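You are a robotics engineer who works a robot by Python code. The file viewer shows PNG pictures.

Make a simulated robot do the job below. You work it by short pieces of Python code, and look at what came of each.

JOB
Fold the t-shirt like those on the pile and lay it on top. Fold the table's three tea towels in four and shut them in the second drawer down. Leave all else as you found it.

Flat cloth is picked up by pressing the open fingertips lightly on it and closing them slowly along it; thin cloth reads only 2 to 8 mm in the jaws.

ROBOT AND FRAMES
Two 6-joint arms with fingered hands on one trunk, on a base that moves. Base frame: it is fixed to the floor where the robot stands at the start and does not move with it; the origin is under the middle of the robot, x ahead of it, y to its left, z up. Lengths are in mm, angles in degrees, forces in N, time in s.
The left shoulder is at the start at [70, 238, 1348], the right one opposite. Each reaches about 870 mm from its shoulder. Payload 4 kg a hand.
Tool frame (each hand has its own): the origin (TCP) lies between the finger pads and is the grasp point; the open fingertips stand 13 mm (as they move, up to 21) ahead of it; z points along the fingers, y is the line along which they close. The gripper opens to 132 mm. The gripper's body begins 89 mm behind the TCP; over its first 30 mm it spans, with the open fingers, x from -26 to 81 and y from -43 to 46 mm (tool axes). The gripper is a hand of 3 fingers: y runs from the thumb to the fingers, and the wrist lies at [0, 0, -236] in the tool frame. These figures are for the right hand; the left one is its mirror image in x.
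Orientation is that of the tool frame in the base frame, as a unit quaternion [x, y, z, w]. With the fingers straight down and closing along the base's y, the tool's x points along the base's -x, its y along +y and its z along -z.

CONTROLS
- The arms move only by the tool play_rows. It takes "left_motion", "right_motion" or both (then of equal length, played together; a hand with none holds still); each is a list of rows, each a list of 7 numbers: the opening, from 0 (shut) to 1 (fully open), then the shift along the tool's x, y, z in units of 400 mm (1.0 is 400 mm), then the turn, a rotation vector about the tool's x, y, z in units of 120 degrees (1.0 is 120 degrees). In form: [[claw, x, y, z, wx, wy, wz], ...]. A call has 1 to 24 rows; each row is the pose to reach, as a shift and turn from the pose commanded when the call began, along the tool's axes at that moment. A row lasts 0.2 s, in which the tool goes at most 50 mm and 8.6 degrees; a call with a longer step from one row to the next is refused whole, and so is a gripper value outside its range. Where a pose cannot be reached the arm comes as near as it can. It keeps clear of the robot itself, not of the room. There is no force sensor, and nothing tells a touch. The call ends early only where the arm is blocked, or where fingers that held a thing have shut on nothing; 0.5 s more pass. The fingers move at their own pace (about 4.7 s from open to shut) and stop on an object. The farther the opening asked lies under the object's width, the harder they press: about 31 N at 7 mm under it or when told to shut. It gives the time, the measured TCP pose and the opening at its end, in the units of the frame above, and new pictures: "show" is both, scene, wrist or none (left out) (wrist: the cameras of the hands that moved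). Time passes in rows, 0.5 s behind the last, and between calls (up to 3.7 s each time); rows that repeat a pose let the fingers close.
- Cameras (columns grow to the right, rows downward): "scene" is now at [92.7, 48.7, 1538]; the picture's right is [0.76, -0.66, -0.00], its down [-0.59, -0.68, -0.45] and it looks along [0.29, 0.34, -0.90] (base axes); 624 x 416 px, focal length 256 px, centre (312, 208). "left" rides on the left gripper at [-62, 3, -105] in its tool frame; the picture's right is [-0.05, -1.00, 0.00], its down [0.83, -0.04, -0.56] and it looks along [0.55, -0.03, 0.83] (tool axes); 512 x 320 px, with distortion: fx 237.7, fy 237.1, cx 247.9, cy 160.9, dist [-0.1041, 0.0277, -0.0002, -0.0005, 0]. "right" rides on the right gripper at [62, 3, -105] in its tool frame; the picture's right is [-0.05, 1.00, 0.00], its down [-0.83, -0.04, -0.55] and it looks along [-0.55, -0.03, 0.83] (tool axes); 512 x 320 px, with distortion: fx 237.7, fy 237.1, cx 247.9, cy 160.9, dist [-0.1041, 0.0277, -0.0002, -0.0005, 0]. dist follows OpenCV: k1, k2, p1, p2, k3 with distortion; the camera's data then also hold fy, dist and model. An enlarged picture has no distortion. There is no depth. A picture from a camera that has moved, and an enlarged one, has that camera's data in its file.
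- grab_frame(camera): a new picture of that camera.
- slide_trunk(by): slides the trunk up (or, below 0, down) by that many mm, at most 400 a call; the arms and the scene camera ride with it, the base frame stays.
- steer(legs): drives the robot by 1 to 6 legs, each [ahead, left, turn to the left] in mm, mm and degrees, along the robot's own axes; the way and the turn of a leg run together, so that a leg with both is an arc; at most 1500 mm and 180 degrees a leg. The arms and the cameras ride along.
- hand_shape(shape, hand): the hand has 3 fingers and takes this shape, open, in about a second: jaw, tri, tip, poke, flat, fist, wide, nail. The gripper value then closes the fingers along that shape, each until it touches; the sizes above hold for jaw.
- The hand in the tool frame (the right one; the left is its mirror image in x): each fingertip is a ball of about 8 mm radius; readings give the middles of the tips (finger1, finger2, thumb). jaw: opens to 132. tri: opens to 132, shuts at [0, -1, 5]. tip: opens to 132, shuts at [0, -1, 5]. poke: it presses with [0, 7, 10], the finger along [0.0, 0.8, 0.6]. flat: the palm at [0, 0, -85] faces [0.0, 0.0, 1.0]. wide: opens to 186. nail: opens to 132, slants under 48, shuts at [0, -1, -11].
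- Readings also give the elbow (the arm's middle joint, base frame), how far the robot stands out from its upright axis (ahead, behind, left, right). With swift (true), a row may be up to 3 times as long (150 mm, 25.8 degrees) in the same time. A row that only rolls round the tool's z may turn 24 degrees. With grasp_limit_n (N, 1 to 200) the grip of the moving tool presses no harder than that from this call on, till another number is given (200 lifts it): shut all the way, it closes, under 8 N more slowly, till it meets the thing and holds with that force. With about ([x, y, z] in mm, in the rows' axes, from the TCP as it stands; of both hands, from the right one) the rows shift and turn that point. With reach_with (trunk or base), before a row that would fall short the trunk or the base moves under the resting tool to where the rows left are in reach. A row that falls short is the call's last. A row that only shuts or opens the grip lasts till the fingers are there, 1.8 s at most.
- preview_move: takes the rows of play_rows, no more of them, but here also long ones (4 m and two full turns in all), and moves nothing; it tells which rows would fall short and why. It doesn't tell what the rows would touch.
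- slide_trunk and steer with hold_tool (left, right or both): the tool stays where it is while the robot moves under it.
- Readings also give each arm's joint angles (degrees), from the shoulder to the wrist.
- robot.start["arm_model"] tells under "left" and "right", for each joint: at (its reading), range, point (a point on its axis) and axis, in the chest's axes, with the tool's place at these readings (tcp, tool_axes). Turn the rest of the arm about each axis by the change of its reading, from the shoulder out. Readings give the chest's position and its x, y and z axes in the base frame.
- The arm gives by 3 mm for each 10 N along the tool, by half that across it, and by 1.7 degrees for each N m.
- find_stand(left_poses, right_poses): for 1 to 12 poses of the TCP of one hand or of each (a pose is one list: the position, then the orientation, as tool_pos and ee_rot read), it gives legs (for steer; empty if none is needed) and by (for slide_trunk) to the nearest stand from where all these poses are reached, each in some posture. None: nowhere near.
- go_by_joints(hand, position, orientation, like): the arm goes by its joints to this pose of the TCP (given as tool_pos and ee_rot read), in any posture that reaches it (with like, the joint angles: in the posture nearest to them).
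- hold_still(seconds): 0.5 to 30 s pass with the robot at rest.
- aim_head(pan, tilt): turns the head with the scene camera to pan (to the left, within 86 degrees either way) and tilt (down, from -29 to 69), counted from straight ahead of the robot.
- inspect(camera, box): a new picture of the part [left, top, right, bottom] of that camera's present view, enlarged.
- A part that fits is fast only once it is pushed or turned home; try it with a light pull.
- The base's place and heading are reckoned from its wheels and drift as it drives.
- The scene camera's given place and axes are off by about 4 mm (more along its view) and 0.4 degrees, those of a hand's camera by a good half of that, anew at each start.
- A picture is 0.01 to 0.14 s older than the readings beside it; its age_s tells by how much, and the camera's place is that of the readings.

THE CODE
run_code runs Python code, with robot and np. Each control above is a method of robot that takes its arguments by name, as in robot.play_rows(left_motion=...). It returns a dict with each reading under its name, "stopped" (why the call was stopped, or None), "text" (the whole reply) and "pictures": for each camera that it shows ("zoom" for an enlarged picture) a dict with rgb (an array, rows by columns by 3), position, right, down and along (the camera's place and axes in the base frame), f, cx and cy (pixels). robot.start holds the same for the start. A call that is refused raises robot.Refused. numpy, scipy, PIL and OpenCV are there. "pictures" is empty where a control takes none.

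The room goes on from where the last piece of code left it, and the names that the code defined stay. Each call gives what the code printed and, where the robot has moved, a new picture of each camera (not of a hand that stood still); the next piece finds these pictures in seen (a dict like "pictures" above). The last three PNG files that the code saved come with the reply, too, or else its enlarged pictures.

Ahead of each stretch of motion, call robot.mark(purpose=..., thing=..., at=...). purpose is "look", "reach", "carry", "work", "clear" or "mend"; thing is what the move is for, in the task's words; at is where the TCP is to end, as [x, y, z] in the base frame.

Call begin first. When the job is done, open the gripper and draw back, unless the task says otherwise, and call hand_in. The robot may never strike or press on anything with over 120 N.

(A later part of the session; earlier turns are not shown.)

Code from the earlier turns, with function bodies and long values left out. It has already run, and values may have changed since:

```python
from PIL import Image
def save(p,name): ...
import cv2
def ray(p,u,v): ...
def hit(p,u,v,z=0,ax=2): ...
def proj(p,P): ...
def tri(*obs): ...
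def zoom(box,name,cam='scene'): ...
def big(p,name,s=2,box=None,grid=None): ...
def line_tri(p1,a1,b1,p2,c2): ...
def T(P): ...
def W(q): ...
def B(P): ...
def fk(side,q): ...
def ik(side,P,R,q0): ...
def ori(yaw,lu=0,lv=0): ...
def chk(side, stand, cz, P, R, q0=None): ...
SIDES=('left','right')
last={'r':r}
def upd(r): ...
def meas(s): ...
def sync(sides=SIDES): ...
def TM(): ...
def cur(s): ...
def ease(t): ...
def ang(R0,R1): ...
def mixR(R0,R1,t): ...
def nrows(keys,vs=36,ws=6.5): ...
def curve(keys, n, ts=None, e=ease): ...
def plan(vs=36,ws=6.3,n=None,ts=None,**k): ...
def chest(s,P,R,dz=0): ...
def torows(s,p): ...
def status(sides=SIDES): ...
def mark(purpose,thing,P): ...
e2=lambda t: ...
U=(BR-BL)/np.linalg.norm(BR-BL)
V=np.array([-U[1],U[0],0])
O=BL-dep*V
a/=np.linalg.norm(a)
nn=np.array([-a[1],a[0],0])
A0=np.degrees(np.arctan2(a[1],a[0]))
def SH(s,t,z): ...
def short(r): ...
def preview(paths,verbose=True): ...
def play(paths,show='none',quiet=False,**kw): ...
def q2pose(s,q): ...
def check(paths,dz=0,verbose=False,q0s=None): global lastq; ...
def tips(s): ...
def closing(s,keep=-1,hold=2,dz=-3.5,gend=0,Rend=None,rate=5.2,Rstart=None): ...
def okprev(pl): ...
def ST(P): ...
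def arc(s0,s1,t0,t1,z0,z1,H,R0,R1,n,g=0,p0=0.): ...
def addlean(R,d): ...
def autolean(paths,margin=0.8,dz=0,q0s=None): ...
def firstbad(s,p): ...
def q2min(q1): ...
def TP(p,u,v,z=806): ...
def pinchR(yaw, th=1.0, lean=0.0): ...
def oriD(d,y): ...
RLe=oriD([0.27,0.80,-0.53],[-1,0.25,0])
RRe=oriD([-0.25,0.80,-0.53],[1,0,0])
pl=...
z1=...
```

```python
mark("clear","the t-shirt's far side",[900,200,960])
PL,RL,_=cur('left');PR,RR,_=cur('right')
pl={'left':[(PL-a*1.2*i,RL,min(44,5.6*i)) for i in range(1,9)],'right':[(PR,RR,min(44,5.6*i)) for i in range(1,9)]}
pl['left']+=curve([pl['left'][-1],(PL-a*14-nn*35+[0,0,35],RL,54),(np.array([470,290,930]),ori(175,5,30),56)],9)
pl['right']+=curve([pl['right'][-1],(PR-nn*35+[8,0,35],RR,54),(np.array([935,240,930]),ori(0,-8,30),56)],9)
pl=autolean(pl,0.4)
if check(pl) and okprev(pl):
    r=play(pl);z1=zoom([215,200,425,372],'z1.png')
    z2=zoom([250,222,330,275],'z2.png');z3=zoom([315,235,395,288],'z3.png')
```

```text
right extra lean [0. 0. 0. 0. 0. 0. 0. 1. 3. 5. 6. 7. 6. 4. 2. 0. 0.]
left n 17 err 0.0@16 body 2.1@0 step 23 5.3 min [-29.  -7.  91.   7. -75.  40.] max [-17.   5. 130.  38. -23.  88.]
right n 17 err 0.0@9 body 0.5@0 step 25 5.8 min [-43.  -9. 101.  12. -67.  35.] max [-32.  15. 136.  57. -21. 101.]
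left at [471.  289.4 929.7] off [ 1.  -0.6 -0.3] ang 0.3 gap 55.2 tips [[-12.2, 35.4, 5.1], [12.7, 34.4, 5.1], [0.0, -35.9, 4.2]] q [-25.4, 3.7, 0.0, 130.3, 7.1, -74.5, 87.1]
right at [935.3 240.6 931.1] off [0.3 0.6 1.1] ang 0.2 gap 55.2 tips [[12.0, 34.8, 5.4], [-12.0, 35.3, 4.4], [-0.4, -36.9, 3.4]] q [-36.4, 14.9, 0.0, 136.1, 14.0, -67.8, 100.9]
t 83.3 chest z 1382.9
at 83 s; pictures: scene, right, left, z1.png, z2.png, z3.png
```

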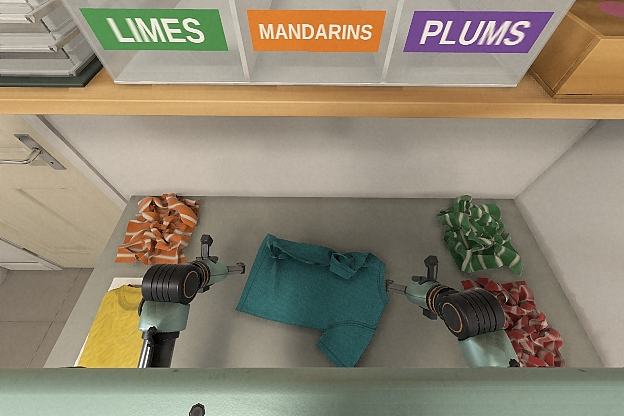

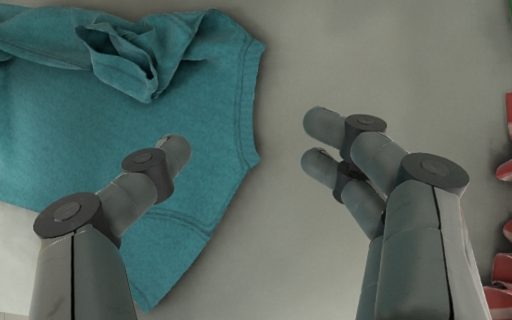

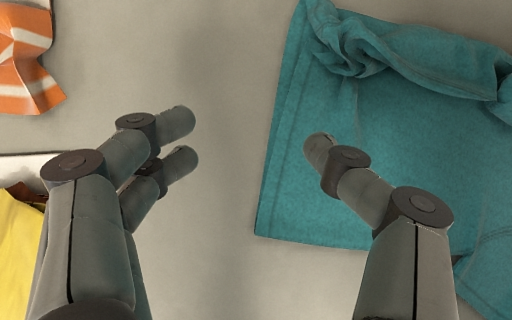

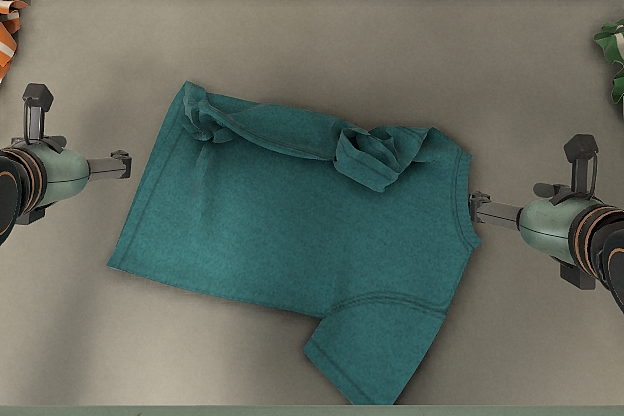

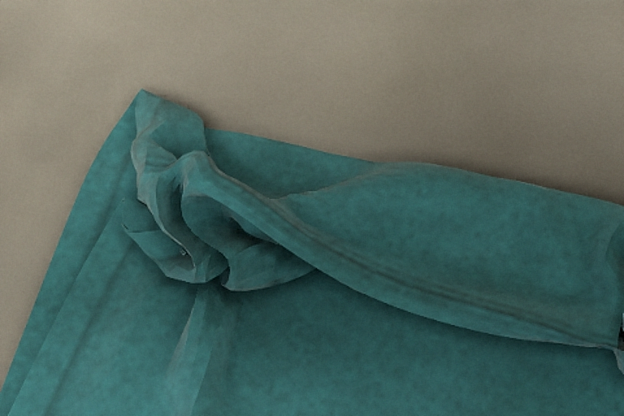

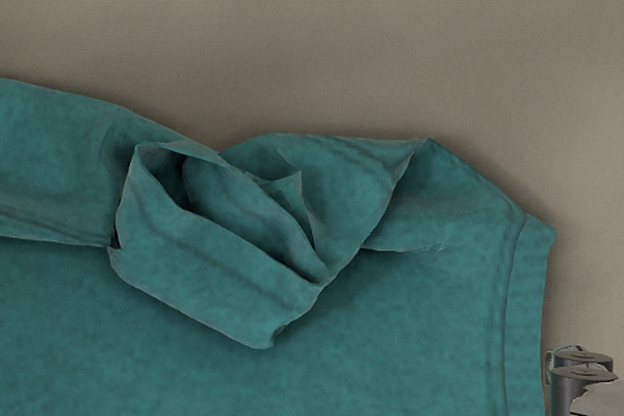

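```python
zs1=z1;zs2=z2;zs3=z3
zl=zoom([285,0,425,100],'z2.png',cam='left')
zr=zoom([50,0,230,120],'z3.png',cam='right')
zq=zoom([258,228,298,268],'z1.png')
```

```text
at 83 s; pictures: z2.png, z3.png, z1.png
```

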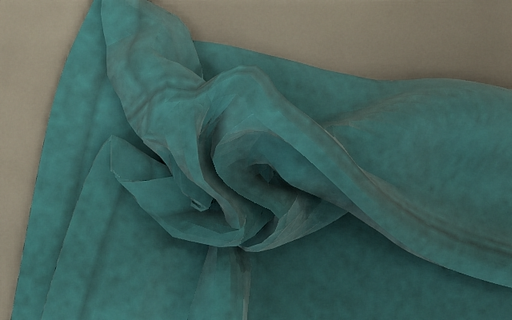

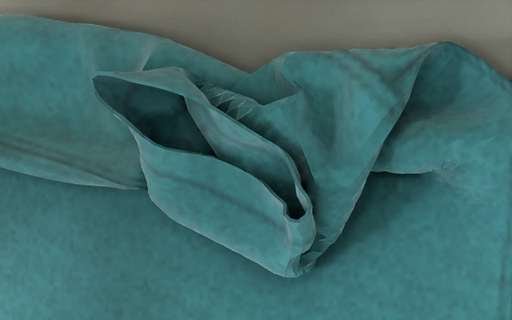

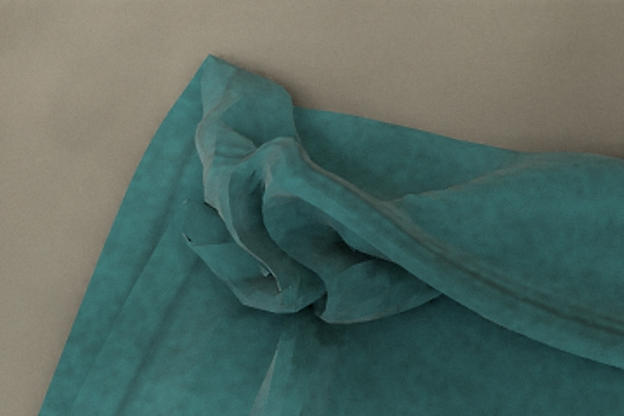

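```python
for n,o in dict(ridge=((zq,280,142),(zl,240,70)),corner=((zq,268,275),(zl,200,205)),lip=((zq,185,237),(zl,112,172)),junc=((zq,322,305),(zl,243,243)),hemst=((zq,197,135),(zl,128,118)),seamx=((zq,438,295),(zl,350,210)),
   cuffU=((zs3,135,146),(zr,95,77)),cuffT=((zs3,325,283),(zr,295,215)),bendN=((zs3,268,347),(zr,293,277)),bendL=((zs3,110,250),(zr,150,195)),shoulder=((zs3,425,138),(zr,440,43)),lipmid=((zs3,185,210),(zr,160,148))).items():
    X,e=tri(*o);print(n,T(X),ST(T(X)),np.round(e[0],1))
```

```text
ridge [577.5 403.  846.5] [ 57.6  61.5 846.5] 0.6
corner [574.2 369.6 824.4] [ 61.   28.1 824.4] 0.2
lip [546.  384.4 818.5] [ 30.4  37.  818.5] 0.3
junc [591.1 358.8 822.2] [ 79.7  20.8 822.2] 1.6
hemst [548.9 404.4 832.3] [ 29.3  57.3 832.3] 8.0
seamx [627.2 364.7 824.7] [113.9  33.7 824.7] 1.6
cuffU [759.1 357.2 861.1] [244.7  52.4 861.1] 0.5
cuffT [830.6 306.2 848.6] [324.9  16.6 848.6] 0.2
bendN [811.1 289.6 820.7] [309.   -3.6 820.7] 1.0
bendL [750.1 325.8 829.2] [242.   19.8 829.2] 0.8
shoulder [882.2 378.3 824.1] [361.2  97.4 824.1] 0.2
lipmid [778.1 333.4 853.5] [268.   32.8 853.5] 0.0
at 83 s; pictures: none, as the robot has not moved
```

```python
print(ST(T(tri((zs3,255,187),(zr,235,115))[0])))
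def dirv(az,lean): # fingers point 'lean' degrees from straight down, toward azimuth az (from +u)
    return np.array([np.sin(np.radians(lean))*np.cos(np.radians(az)),np.sin(np.radians(lean))*np.sin(np.radians(az)),-np.cos(np.radians(lean))])
def hv(az): return np.array([np.cos(np.radians(az)),np.sin(np.radians(az)),0])
RLc=oriD(dirv(55,32),hv(85));RRc=oriD(dirv(170,18),hv(58))
PLc=SH(72,22,828);PRc=SH(288,34,846)
mark("mend","the t-shirt's far hem corner and cuff",PRc)
pl=autolean(plan(left=[(PLc-45*RLc[:,2],RLc,24)],right=[(PRc-40*RRc[:,2],RRc,50)],ws=5.8),0.4)
print(check(autolean({'left':[(PLc,RLc,24)],'right':[(PRc,RRc,50)]},0.2)))
if check(pl) and okprev(pl):
    r=play(pl)
    zl=zoom([170,50,350,180],'z2.png',cam='left')
    zr=zoom([150,50,350,185],'z3.png',cam='right')
```

```text
[293.7  50.5 848.1]
right extra lean [0. 0. 0. 0. 0. 0. 0. 0. 0. 0. 0. 1. 2. 3. 3.]
left extra lean [1.]
right extra lean [4.]
left n 1 err 0.0@0 body 0.2@0 step 0 0.0 min [-10.  -9.  98.  13. -63.  -8.] max [-10.  -9.  98.  13. -63.  -8.]
right n 1 err 0.0@0 body 0.4@0 step 0 0.0 min [  0.  -9.  95.  13. -92.  32.] max [  0.  -9.  95.  13. -92.  32.]
True
left n 15 err 0.0@6 body 0.6@14 step 11 6.9 min [-25.  -9. 109.   8. -74.  -7.] max [-14.   4. 129.  12. -69.  84.]
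right n 15 err 0.0@4 body 0.9@14 step 13 5.1 min [-35.  -8. 102.  12. -99.  34.] max [  0.  14. 135.  18. -69.  97.]
left at [570.4 342.2 866. ] off [ 0.3  0.3 -0.2] ang 0.2 gap 25.2 tips [[-11.9, 20.5, 5.0], [12.3, 19.5, 5.0], [-0.7, -20.7, 4.4]] q [-13.9, -9.1, 0.0, 109.2, 11.4, -70.1, -6.6]
right at [810.1 329.4 884.8] off [-0.   1.   0.8] ang 0.3 gap 51.2 tips [[12.7, 32.3, 4.7], [-12.4, 34.1, 5.2], [-0.7, -34.8, 3.7]] q [0.2, -8.2, 0.0, 102.5, 13.2, -99.2, 33.8]
t 87.4 chest z 1382.9
at 87 s; pictures: scene, right, left, z2.png, z3.png
```

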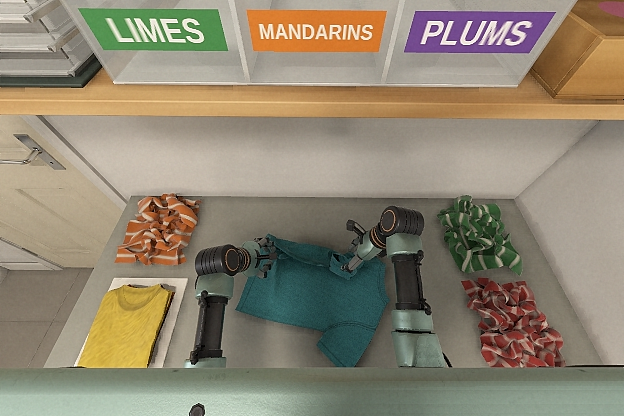

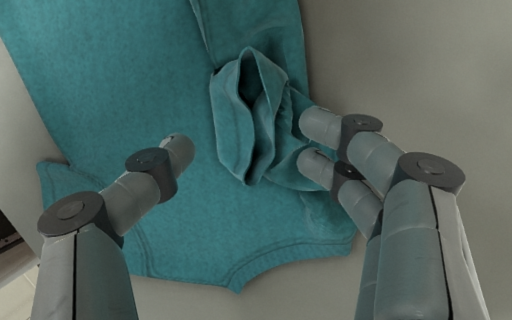

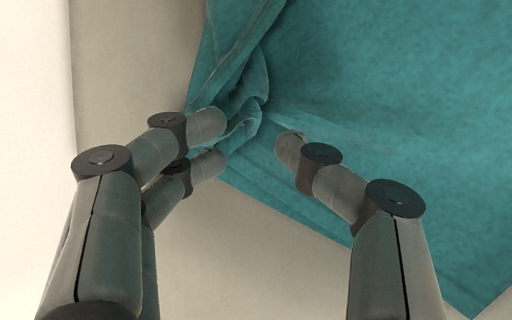

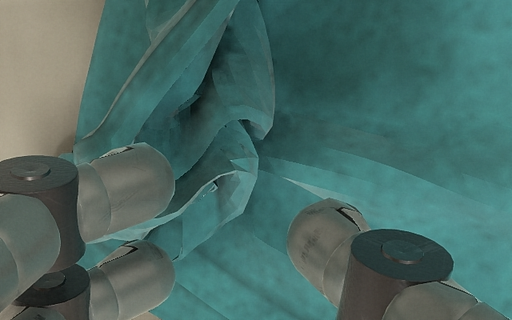

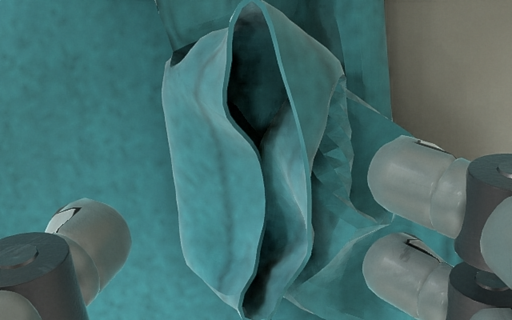

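```python
for uv in [(280,288),(268,275),(295,305)]:
  for uv2 in [(240,175),(213,187)]:
    X,e=tri((zq,*uv),(zl,*uv2));print(uv,uv2,ST(T(X)),np.round(e[0],1))
PLc=SH(64,25,826)
pl=autolean(plan(n=6,left=[(PLc,RLc,24)],right=[(PRc,RRc,50)]),0.3)
for t in last['r']['left_fingertips']: print(ST(PLc+RLc@np.array(t)))
```

```text
(280, 288) (240, 175) [ 89.  -17.4 921. ] 2.1
(280, 288) (213, 187) [ 63.6  26.9 819.7] 1.1
(268, 275) (240, 175) [ 104.5  -48.  1000.2] 2.7
(268, 275) (213, 187) [ 61.8  27.6 822.2] 1.6
(295, 305) (240, 175) [ 63.1  33.8 787.8] 1.0
(295, 305) (213, 187) [ 92.9 -22.4 931. ] 4.2
right extra lean [0. 1. 3. 4. 4. 4.]
[ 71.5  46.5 834.3]
[ 48.8  43.  826.6]
[ 70.5   9.2 813.4]
at 87 s; pictures: none, as the robot has not moved
```

```python
PLc=SH(66,22,827)
pl=autolean(plan(n=6,left=[(PLc,RLc,24)],right=[(PRc,RRc,44)]),0.3)
for s in SIDES:
    P,R,g=pl[s][-1];pl[s]+=[(P,R,max(0,g-5.5*i)) for i in range(1,11)]
if check(pl) and okprev(pl):
    r=play(pl,grasp_limit_n=10)
    zl=zoom([170,70,350,200],'z2.png',cam='left')
    zr=zoom([150,50,350,205],'z3.png',cam='right')
```

```text
right extra lean [0. 1. 3. 4. 4. 4.]
left n 16 err 0.0@3 body 0.6@0 step 9 0.0 min [-13.  -9.  98.  12. -69.  -7.] max [-10.  -8. 108.  12. -63.  -7.]
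right n 16 err 0.0@2 body 0.6@6 step 8 0.9 min [ -0.  -9.  95.  13. -98.  32.] max [  0.  -8. 102.  14. -92.  33.]
left at [577.8 362.3 827.2] off [-0.1 -0.3  0.2] ang 0.2 gap 4.8 tips [[-12.8, 6.2, 3.4], [12.2, 7.5, 4.6], [-0.6, -4.6, 1.3]] q [-9.9, -8.8, 0.0, 98.6, 11.9, -63.4, -7.3]
right at [797.7 331.1 847. ] off [-0.2  0.5  1. ] ang 0.2 gap 3.2 tips [[12.0, 7.8, 3.8], [-11.8, 6.7, 3.9], [-0.2, -5.1, 1.6]] q [0.2, -8.7, 0.0, 95.3, 13.5, -92.3, 32.2]
t 92.8 chest z 1382.9
at 93 s; pictures: scene, right, left, z2.png, z3.png
```

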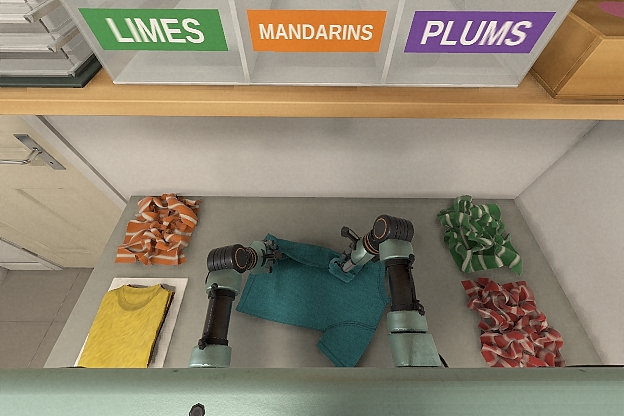

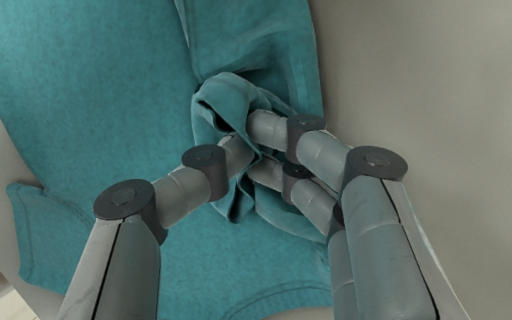

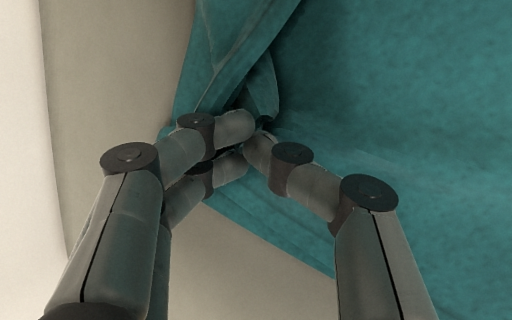

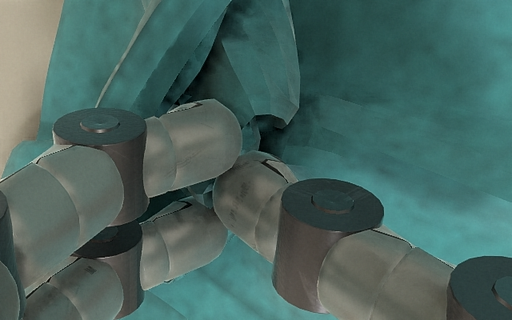

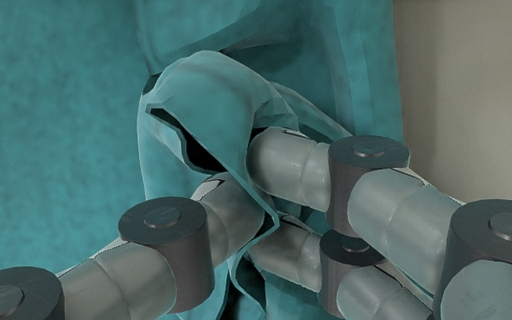

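```python
RLf=oriD(dirv(45,32),hv(75));RRf=oriD(dirv(128,42),hv(58))
pl=autolean(plan(n=12,left=[(SH(38,28,838),mixR(RLc,RLf,.5),0),(SH(6,30,826),RLf,0)],right=[(SH(294,2,853),mixR(cur('right')[1],RRf,.5),0),(SH(296,-32,830),RRf,0)],ts=[0,1,2]),0.4)
if check(pl) and okprev(pl):
    r=play(pl);z1=zoom([215,200,425,372],'z1.png')
    z2=zoom([250,222,330,275],'z2.png');z3=zoom([315,240,395,293],'z3.png')
```

```text
right extra lean [0. 0. 1. 1. 2. 2. 3. 3. 3. 3. 3. 4.]
left n 12 err 0.0@8 body 1.4@0 step 6 1.0 min [ -9.  -8.  92.  13. -68. -16.] max [ -3.   5.  99.  29. -64.  -8.]
right n 12 err 0.0@8 body 0.5@0 step 8 3.2 min [-30.  -9.  97.  14. -91.  17.] max [ -2.  -8. 111.  31. -50.  32.]
left at [520.9 381.9 825.8] off [ 0.3 -0.4 -0.2] ang 0.3 gap 4.0 tips [[-12.8, 6.2, 3.4], [12.2, 7.5, 4.6], [-0.4, -4.2, 1.8]] q [-3.8, 4.7, 0.0, 92.7, 28.7, -66.7, -15.9]
right at [792.6 265.1 831.5] off [-0.2  0.8  1.5] ang 0.3 gap 1.6 tips [[12.0, 7.8, 3.8], [-11.8, 6.7, 3.9], [-0.2, -5.1, 1.6]] q [-30.1, -8.2, 0.0, 108.8, 31.2, -50.4, 17.9]
t 95.8 chest z 1382.9
at 98 s; pictures: scene, right, left, z1.png, z2.png, z3.png
```

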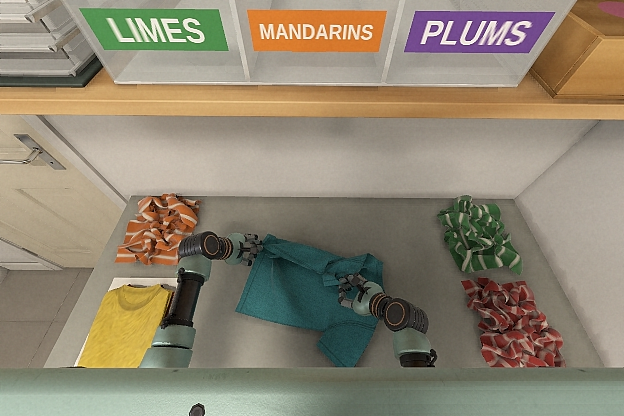

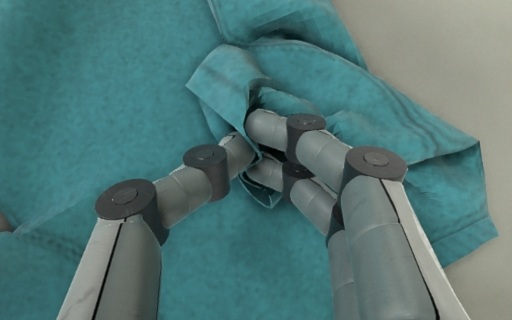

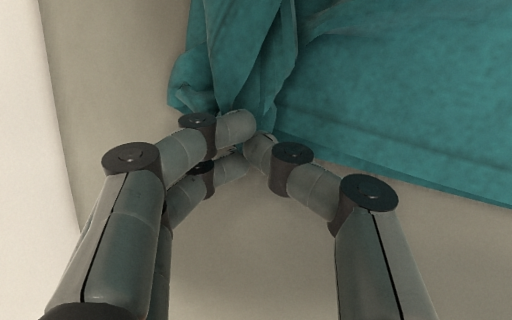

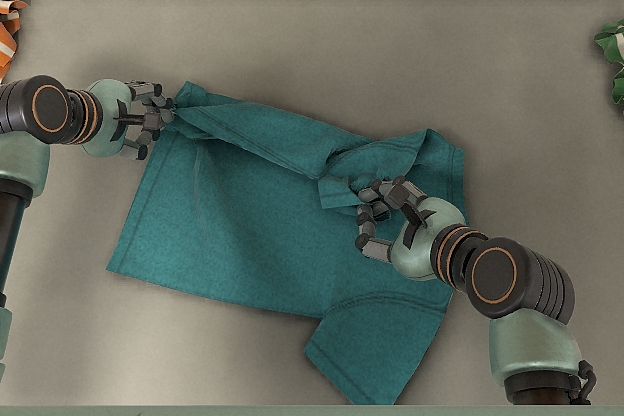

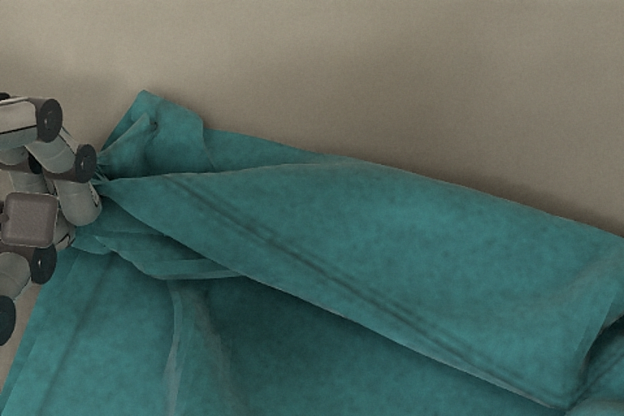

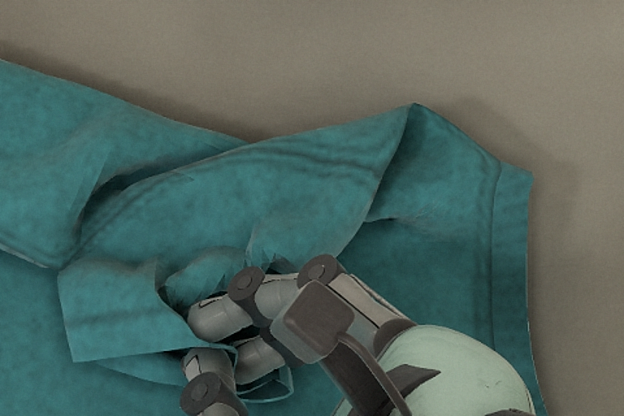

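```python
RLf=cur('left')[1];RRf=cur('right')[1]
pl=plan(n=4,left=[(SH(22,30,822),RLf,0)],right=[(SH(318,-36,828),RRf,0)])
for s in SIDES:
    P,R,g=pl[s][-1];pl[s]+=[(P+[0,0,0.8*i],R,5.6*i) for i in range(1,6)]
PL=pl['left'][-1];PR=pl['right'][-1]
pl['left']+=curve([PL,(PL[0]-35*RLf[:,2],RLf,34),(np.array([455,290,930]),ori(80,5,25),36)],8)
pl['right']+=curve([PR,(PR[0]-35*RRf[:,2],RRf,34),(np.array([935,230,930]),ori(52,-8,25),36)],8)
pl=autolean(pl,0.3)
if check(pl) and okprev(pl):
    r=play(pl);z1=zoom([215,200,425,372],'z1.png')
    z2=zoom([250,222,330,275],'z2.png');z3=zoom([315,240,395,293],'z3.png')
```

```text
left n 17 err 0.0@14 body 11.5@3 step 25 3.4 min [-21.   2.  92.  12. -82. -16.] max [ -3.  10. 129.  28. -66.  -3.]
right n 17 err 0.0@16 body 1.8@0 step 25 4.4 min [-37.  -7. 108.  16. -75.  18.] max [-30.  16. 137.  36. -49.  50.]
left at [455.4 288.8 930.1] off [ 0.4 -1.2  0.1] ang 0.1 gap 36.4 tips [[-12.5, 26.3, 5.2], [12.3, 25.8, 5.1], [0.5, -27.4, 4.0]] q [-21.5, 10.2, 0.0, 129.3, 12.0, -81.8, -3.4]
right at [934.7 231.1 931.5] off [-0.3  1.1  1.5] ang 0.4 gap 34.4 tips [[11.8, 25.7, 5.9], [-11.9, 26.4, 4.8], [-0.4, -27.3, 3.8]] q [-34.5, 15.6, 0.0, 136.9, 15.7, -74.9, 50.0]
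t 105.1 chest z 1382.9
at 105 s; pictures: scene, right, left, z1.png, z2.png, z3.png
```

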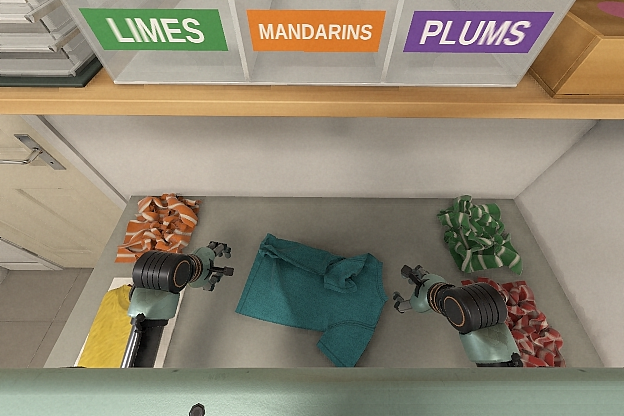

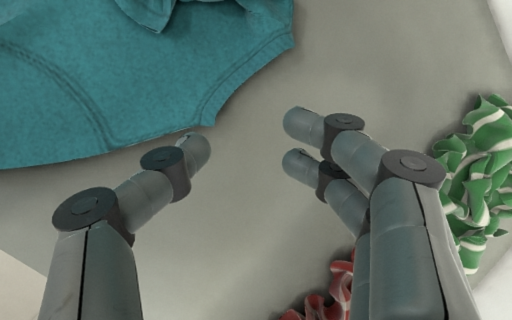

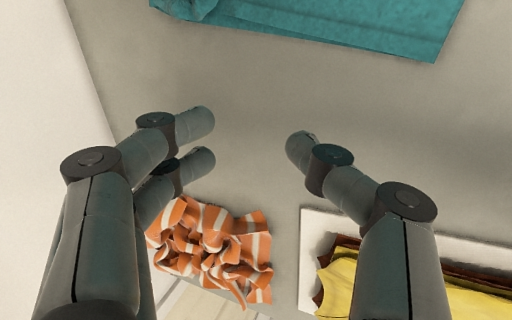

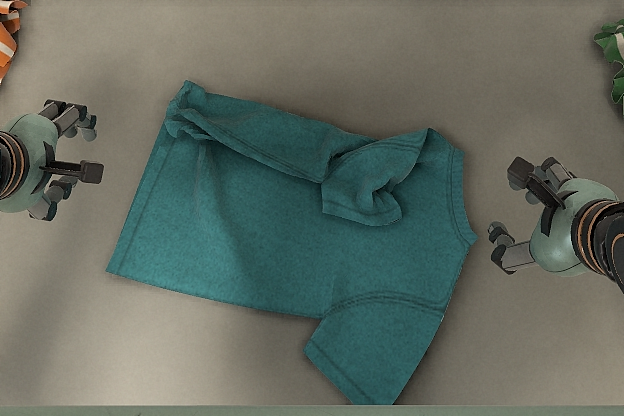

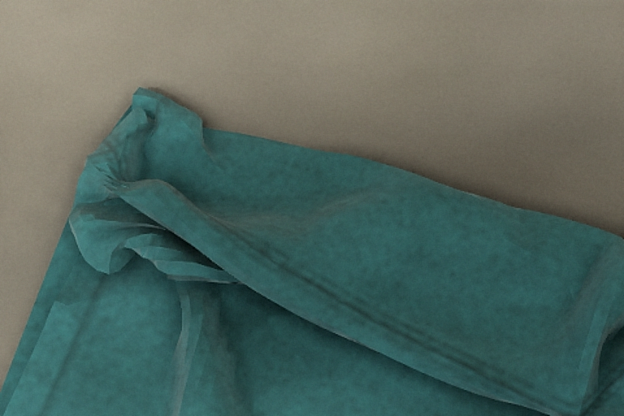

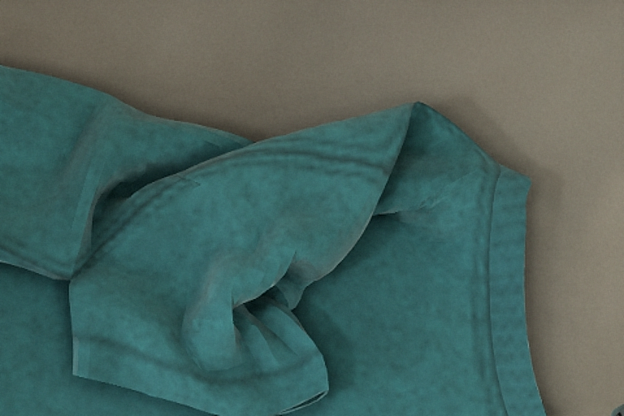

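```python
ZT=802.
def ortho(ps,u0,u1,v0,v1,name,z=805,sc=1.5,step=50,marks=()):
    if isinstance(ps,dict): ps=[ps]
    w=int((u1-u0)*sc);h=int((v1-v0)*sc)
    uu,vv=np.meshgrid(u0+(np.arange(w)+.5)/sc,v1-(np.arange(h)+.5)/sc)
    P=O+uu.reshape(-1,1)*U+vv.reshape(-1,1)*V+np.array([0,0,z])
    out=np.zeros((h,w,3),np.uint8)
    for p in ps:
        m=proj(p,P).astype(np.float32).reshape(h,w,2);img=np.asarray(p['rgb']).astype(np.uint8)
        o=cv2.remap(img,m[...,0],m[...,1],cv2.INTER_CUBIC)
        ok=(m[...,0]>=0)&(m[...,0]<img.shape[1]-1)&(m[...,1]>=0)&(m[...,1]<img.shape[0]-1)
        out[ok]=o[ok]
    out=np.ascontiguousarray(np.clip(255*(out/255.)**0.8,0,255).astype(np.uint8));ov=out.copy()
    for u in range(int(np.ceil(u0/step))*step,int(u1)+1,step):
        x=int((u-u0)*sc);cv2.line(ov,(x,0),(x,h),(255,255,255),1)
    for v in range(int(np.ceil(v0/step))*step,int(v1)+1,step):
        y=int((v1-v)*sc);cv2.line(ov,(0,y),(w,y),(255,255,255),1)
    out=cv2.addWeighted(out,.8,ov,.2,0)
    for u in range(int(np.ceil(u0/step))*step,int(u1)+1,step): cv2.putText(out,str(u),(int((u-u0)*sc)+2,12),0,.4,(255,255,0),1)
    for v in range(int(np.ceil(v0/step))*step,int(v1)+1,step): cv2.putText(out,str(v),(2,int((v1-v)*sc)-2),0,.4,(255,255,0),1)
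    for m in marks: cv2.circle(out,(int((m[0]-u0)*sc),int((v1-m[1])*sc)),4,(255,0,255),1)
    Image.fromarray(out).save(name)
mark("reach","the t-shirt's near side",[765,90,830])
r=upd(robot.steer(legs=[[-270,110,0]]))
r=upd(robot.slide_trunk(by=-55));sync()
def rob():
    x,y,h=last['r']['robot x, y, heading'];P=T([x,y,0]);return P[0],P[1],(h-np.degrees(np.arctan2(V[1],V[0]))+180)%360-180
print(rob());status()
pS=robot.grab_frame(camera='scene')['pictures']['scene']
ortho(pS,-60,1540,-80,680,'o.png',z=802,sc=0.8,step=100)
```

```text
(np.float64(583.3976627228088), np.float64(-365.45608246609305), np.float64(0.019851183920934545))
left at [345.2  28.  876.1] off [0. 0. 0.] ang 0.0 gap 36.4 tips [[-12.5, 26.3, 5.2], [12.3, 25.8, 5.1], [0.5, -27.4, 4.0]] q [-21.4, 10.1, 0.0, 129.4, 12.0, -81.9, -3.5]
right at [824.2 -31.7 877. ] off [0. 0. 0.] ang 0.0 gap 34.4 tips [[11.8, 25.7, 5.9], [-11.9, 26.4, 4.8], [-0.4, -27.3, 3.8]] q [-34.5, 15.7, 0.0, 136.9, 15.6, -74.9, 50.1]
t 108.8 chest z 1328.0
at 109 s; pictures: scene, right, left, o.png
```

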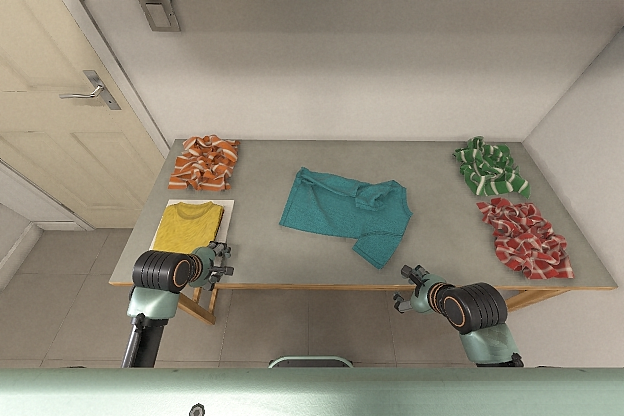

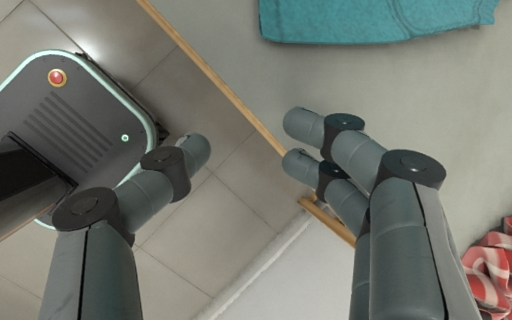

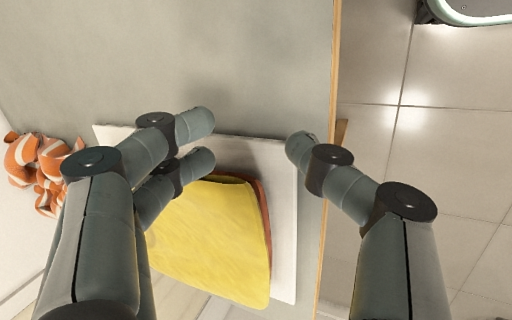

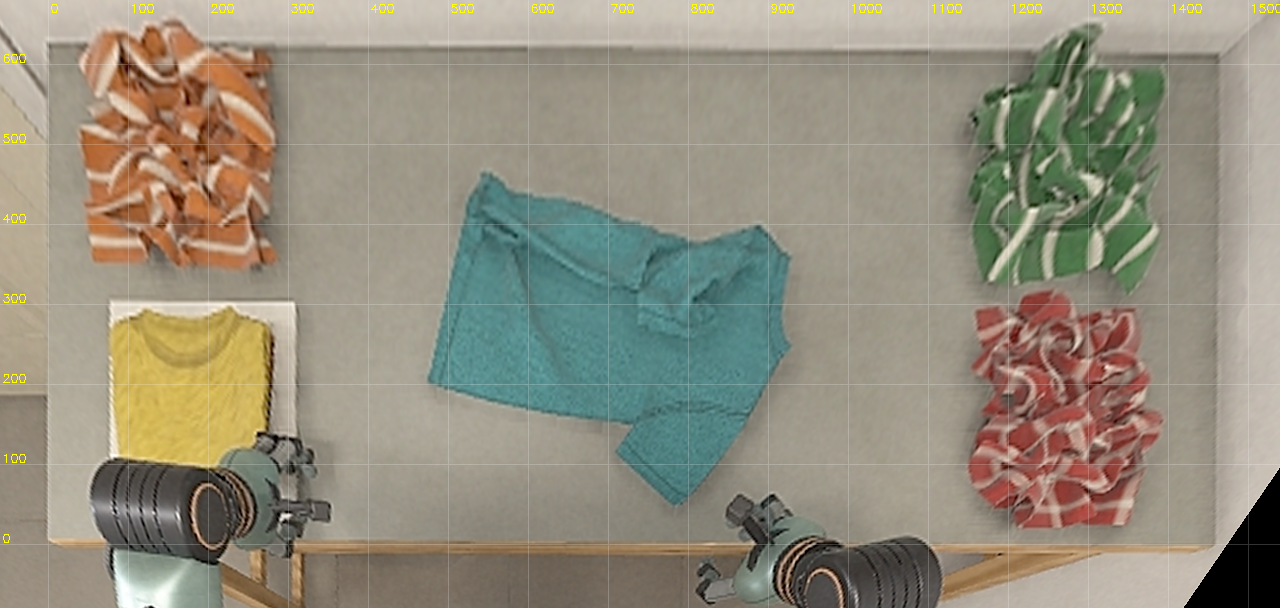

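```python
G=42
PL=np.array([510.5,229,813.]);PR=np.array([787,96.5,813.])
RL=pinchR(76,1.2,-3);RR=pinchR(49.5,1.2,0)
print(RL[:,2],RR[:,2])
pl=plan(n=11,left=[(np.array([455,170,880.]),ori(78,8,10),G),(PL+[0,0,20],RL,G)],right=[(np.array([805,55,870.]),ori(50,-4,10),G),(PR+[0,0,20],RR,G)])
pl['left']+=curve([pl['left'][-1],(PL,RL,G)],3);pl['right']+=curve([pl['right'][-1],(PR,RR,G)],3)
check(pl)
```

```text
[ 0.1  0.  -1. ] [ 0.  0. -1.]
left n 14 err 0.0@13 body -4.3@7 step 30 3.3 min [-17. -16.  46.  -9. -99. -12.] max [ 38.   7. 127.  10. -84.  -4.]
right n 14 err 0.0@5 body 1.6@10 step 16 3.0 min [ -31.   -8.   94.   -9. -105.   39.] max [  8.  13. 136.  15. -79.  48.]
at 109 s; pictures: none, as the robot has not moved
```

```python
RL=pinchR(76,2.3,-6.5)
for t in ([-12,29.5,5.2],[12,29.5,5.2],[0,-29.5,4]): print(PL+RL@np.array(t))
pl=plan(n=11,left=[(np.array([425,170,875.]),ori(78,10,10),G),(PL+[0,0,20],RL,G)],right=[(np.array([805,55,870.]),ori(50,-4,10),G),(PR+[0,0,20],RR,G)])
pl['left']+=curve([pl['left'][-1],(PL+[0,0,0.5],RL,G)],3);pl['right']+=curve([pl['right'][-1],(PR,RR,G)],3)
pl=autolean(pl,0.2)
if check(pl) and okprev(pl): r=play(pl)
print(tips('left'),tips('right'))
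```

```text
[529.7 254.8 810.4]
[506.6 260.6 807.7]
[504.  200.4 807.9]
left extra lean [0. 0. 0. 0. 0. 0. 0. 0. 0. 1. 0. 0. 0. 0.]
left n 14 err 0.0@13 body 0.2@9 step 30 3.0 min [-17. -14.  48.  -4. -99. -10.] max [ 37.   8. 126.  12. -84.  -5.]
right n 14 err 0.0@5 body 1.6@10 step 16 3.0 min [ -31.   -8.   94.   -9. -105.   39.] max [  8.  13. 136.  15. -79.  48.]
left at [510.7 228.8 816.2] off [ 0.2 -0.2  2.7] ang 0.2 gap 42.4 tips [[-11.4, 27.8, 5.6], [11.7, 28.1, 4.8], [0.3, -30.8, 3.6]] q [37.0, -14.0, 0.0, 48.8, -4.4, -85.2, -5.2]
right at [786.5  96.4 815.9] off [-0.5 -0.1  2.9] ang 0.4 gap 41.2 tips [[11.9, 29.1, 5.3], [-12.1, 29.1, 5.1], [-0.3, -29.3, 3.7]] q [7.1, -7.1, 0.0, 94.8, -7.7, -100.8, 40.0]
t 112.1 chest z 1328.4
[[528.9 253.2 813. ]
 [506.6 259.  811.1]
 [503.6 199.  811.5]] [[796.4 126.3 811.2]
 [814.7 110.7 811.3]
 [767.7  74.  811.6]]
at 112 s; pictures: scene, right, left
```

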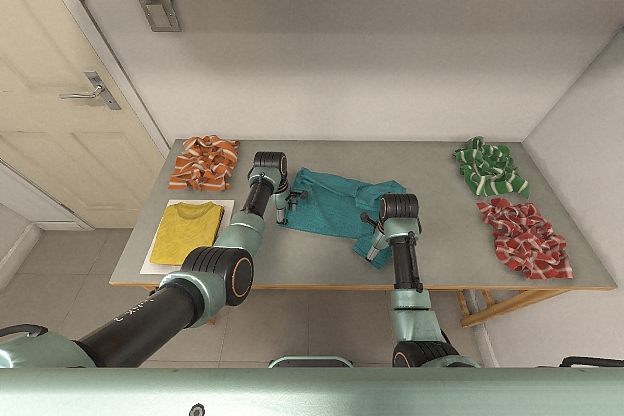

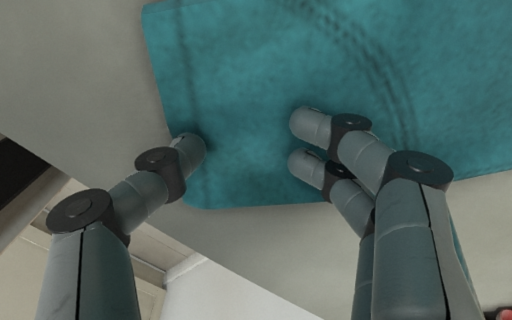

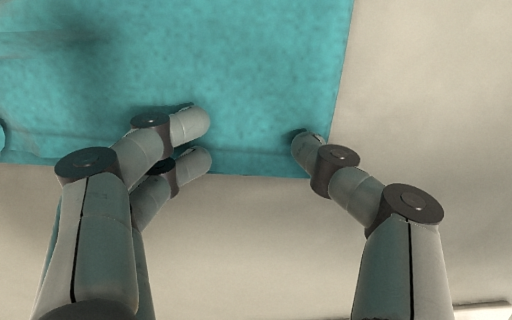

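```python
mark("work","the t-shirt's near side",[740,-10,825])
pl={'left':closing('left',keep=1,dz=-3,hold=3),'right':closing('right',keep=1,dz=-3,hold=3)}
if okprev(pl):
    r=play(pl,grasp_limit_n=10)
    zl=zoom([150,70,350,215],'z2.png',cam='left')
    zr=zoom([150,70,350,215],'z3.png',cam='right')
```

```text
left at [515.5 249.2 814.1] off [ 0.1 -0.2  3.6] ang 0.1 gap 9.2 tips [[-12.4, 6.3, 3.6], [12.6, 6.8, 3.1], [0.0, -8.7, 2.1]] q [44.2, -13.5, 0.0, 36.2, -3.0, -79.5, -4.2]
right at [799.7 112.3 813.2] off [-0.9 -0.2  3.2] ang 0.3 gap 9.2 tips [[12.0, 7.2, 2.7], [-12.1, 7.3, 2.6], [1.0, -8.1, 1.0]] q [9.9, -4.6, 0.0, 91.1, -5.2, -99.9, 40.4]
t 114.9 chest z 1328.1
at 115 s; pictures: scene, right, left, z2.png, z3.png
```

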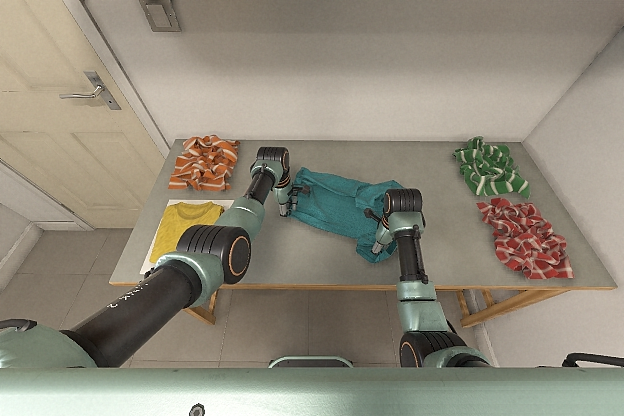

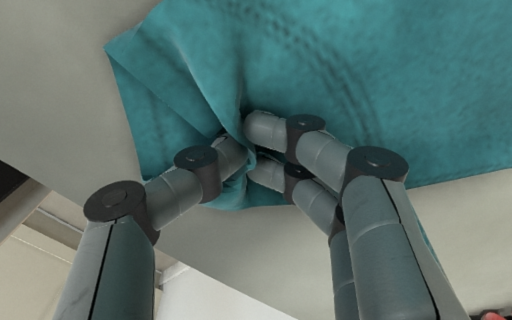

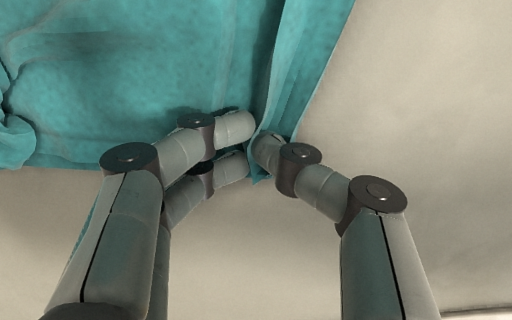

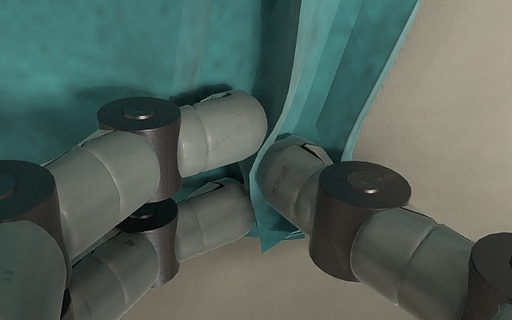

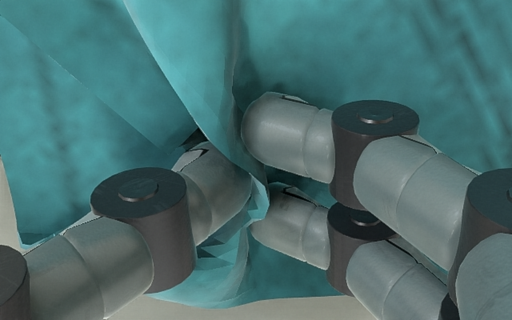

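```python
RL2=oriD(dirv(70,28),hv(100));RR2=oriD(dirv(115,25),hv(72))
pl=autolean(plan(n=16,left=[(np.array([505,215,822.]),mixR(RL,RL2,.2),0),(np.array([440,2,826.]),RL2,0)],right=[(np.array([796,98,822.]),mixR(RR,RR2,.2),0),(np.array([760,0,826.]),RR2,0)],ts=[0,.18,1]),0.3)
if check(pl) and okprev(pl):
    r=play(pl)
    z1=zoom([230,180,430,313],'z1.png');ortho(z1,350,1000,-80,450,'o.png')
```

```text
left extra lean [ 0.  3.  7. 10. 11. 11. 11. 12. 12. 13. 13. 13. 13. 13. 13. 13.]
left n 16 err 0.0@2 body 0.3@5 step 21 5.5 min [-28. -13.  43.  -3. -86.  -5.] max [ 40.  -2. 122.  22. -67.  11.]
right n 16 err 0.0@11 body 1.2@15 step 10 2.4 min [-26.  -8.  92.  -5. -99.  16.] max [  9.  -5. 124.   5. -75.  40.]
left at [440.2   1.7 825.8] off [ 0.2 -0.3 -0.2] ang 0.3 gap 5.2 tips [[-12.4, 6.3, 3.6], [11.9, 6.8, 2.7], [-0.2, -7.2, 0.9]] q [-28.4, -1.8, 0.0, 121.8, 21.8, -67.5, 11.2]
right at [760.   -0.3 825.4] off [ 0.  -0.3 -0.6] ang 0.2 gap 2.4 tips [[11.8, 6.9, 4.0], [-12.2, 7.3, 4.0], [-0.3, -7.5, 2.4]] q [-26.5, -7.8, 0.0, 123.9, 5.4, -75.3, 15.8]
t 119.0 chest z 1328.0
at 119 s; pictures: scene, right, left, z1.png, o.png
```

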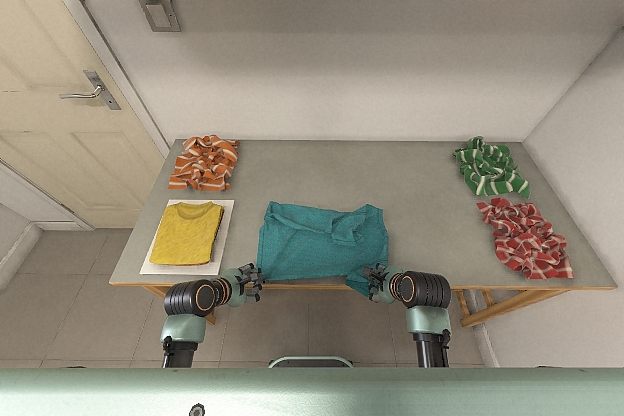

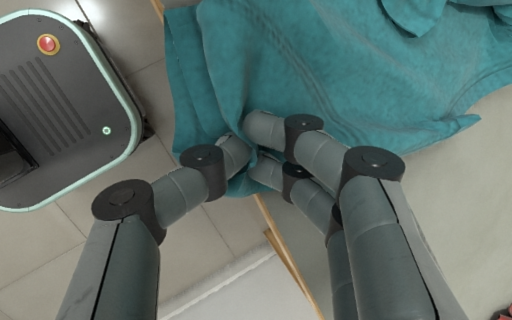

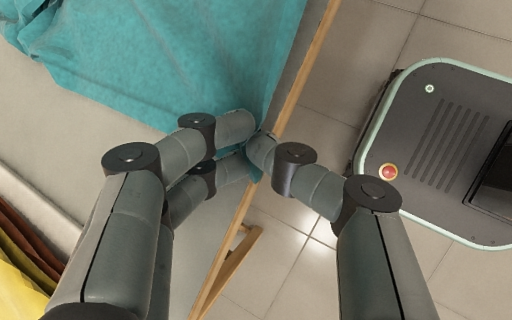

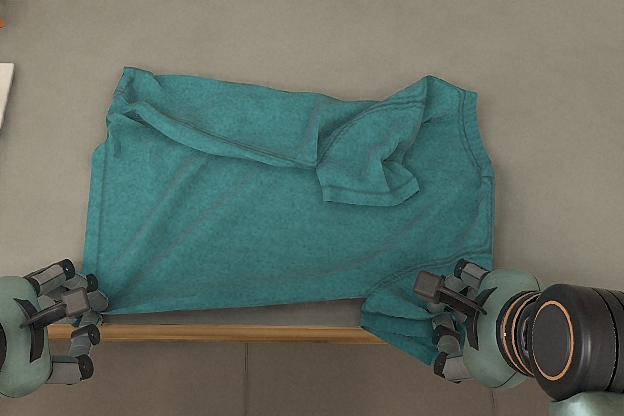

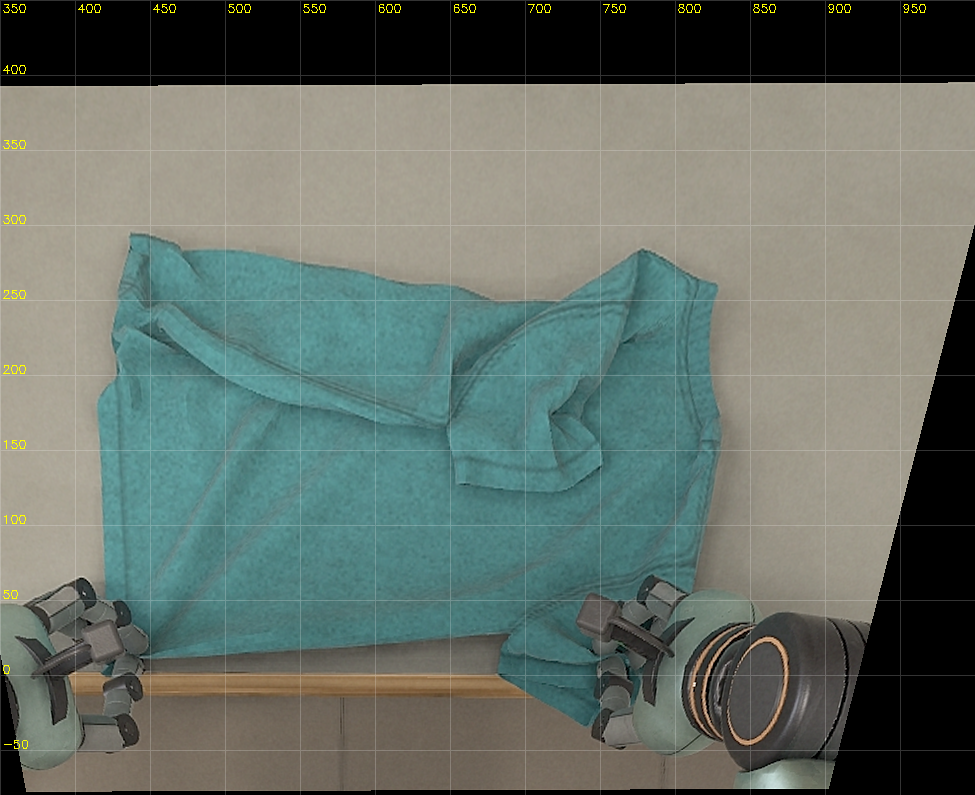

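```python
zl=zoom([180,60,340,210],'z2.png',cam='left')
zr=zoom([140,20,340,215],'z3.png',cam='right')
zq=zoom([325,250,405,305],'z1.png')
```

```text
at 119 s; pictures: z2.png, z3.png, z1.png
```

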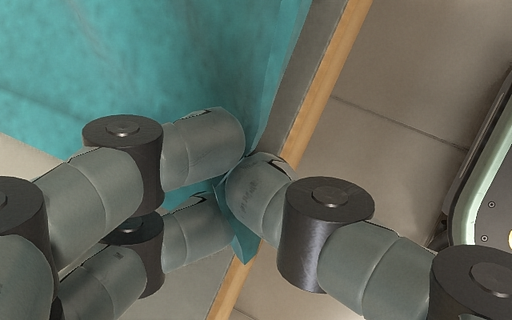

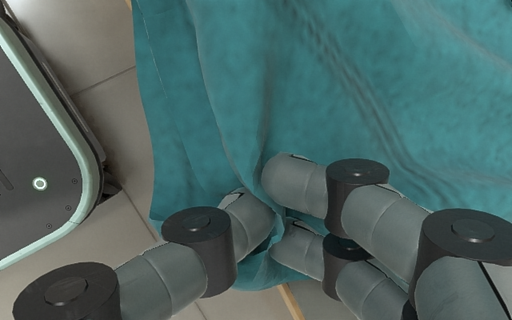

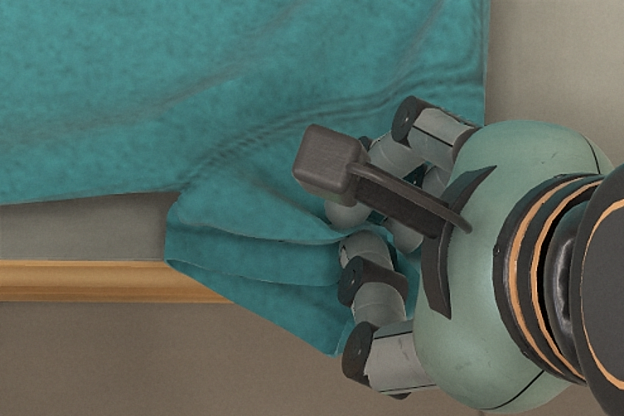

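```python
RR3=oriD(dirv(100,42),hv(75))
pl=autolean(plan(n=6,left=[(np.array([438,-35,822.]),cur('left')[1],0)],right=[(np.array([762,-42,818.]),mixR(cur('right')[1],RR3,.6),0)]),0.3)
P,R,g=pl['right'][-1]
pl['right']+=[(P,R,5.6*i) for i in range(1,5)]+curve([(P,R,22),(P-40*R[:,2]+[0,-25,0],RR3,48)],5)
pl['left']+=[pl['left'][-1]]*9
if check(pl) and okprev(pl):
    r=play(pl)
    z1=zoom([230,190,430,323],'z1.png');ortho(z1,350,1000,-130,400,'o.png');zq=zoom([325,260,405,315],'z2.png')
```

```text
right extra lean [0. 1. 2. 3. 3. 4.]
left n 15 err 0.0@3 body 7.5@0 step 8 0.0 min [-35.  -2. 122.  22. -67.  10.] max [-29.  -1. 125.  23. -64.  11.]
right n 15 err 0.0@3 body -4.3@14 step 14 2.5 min [-57. -13. 124.   5. -73.  -0.] max [-28.  -6. 133.  14. -37.  15.]
at 119 s; pictures: none, as the robot has not moved
```

```python
RR3=oriD(dirv(112,44),hv(100))
pl=plan(n=6,left=[(np.array([468,-35,822.]),cur('left')[1],0)],right=[(np.array([794,-42,818.]),mixR(cur('right')[1],RR3,.5),0)])
P,R,g=pl['right'][-1]
pl['right']+=[(P,R,5.6*i) for i in range(1,5)]+curve([(P,R,22),(P-40*R[:,2]+[8,-25,0],RR3,48)],5)
pl['left']+=[pl['left'][-1]]*9
pl=autolean(pl,0.3)
if check(pl) and okprev(pl):
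    r=play(pl)
    z1=zoom([240,190,440,323],'z1.png');ortho(z1,380,1000,-130,400,'o.png');zq=zoom([335,260,415,315],'z2.png')
```

```text
left extra lean [0. 0. 1. 2. 3. 4. 4. 4. 4. 4. 4. 4. 4. 4. 4.]
left n 15 err 0.0@2 body 2.5@7 step 9 1.3 min [-35.  -7. 122.  20. -67.   6.] max [-29.  -3. 123.  24. -64.  10.]
right n 15 err 0.0@3 body 2.5@0 step 15 4.1 min [-57.  -7. 124.   6. -73.   1.] max [-28.  20. 132.  22. -30.  14.]
left at [468.1 -35.6 821.4] off [ 0.1 -0.6 -0.6] ang 0.3 gap 5.2 tips [[-12.4, 6.3, 3.6], [11.9, 6.8, 2.7], [-0.2, -7.2, 0.9]] q [-35.3, -7.1, 0.0, 123.6, 23.3, -64.2, 5.8]
right at [809.6 -88.3 849.7] off [-0.5 -0.2 -1.3] ang 0.1 gap 46.8 tips [[11.8, 32.0, 4.8], [-11.8, 32.3, 4.1], [0.3, -33.4, 3.8]] q [-56.7, 19.6, 0.0, 131.6, 22.5, -30.6, 0.4]
t 123.6 chest z 1328.0
at 124 s; pictures: scene, right, left, z1.png, o.png, z2.png
```

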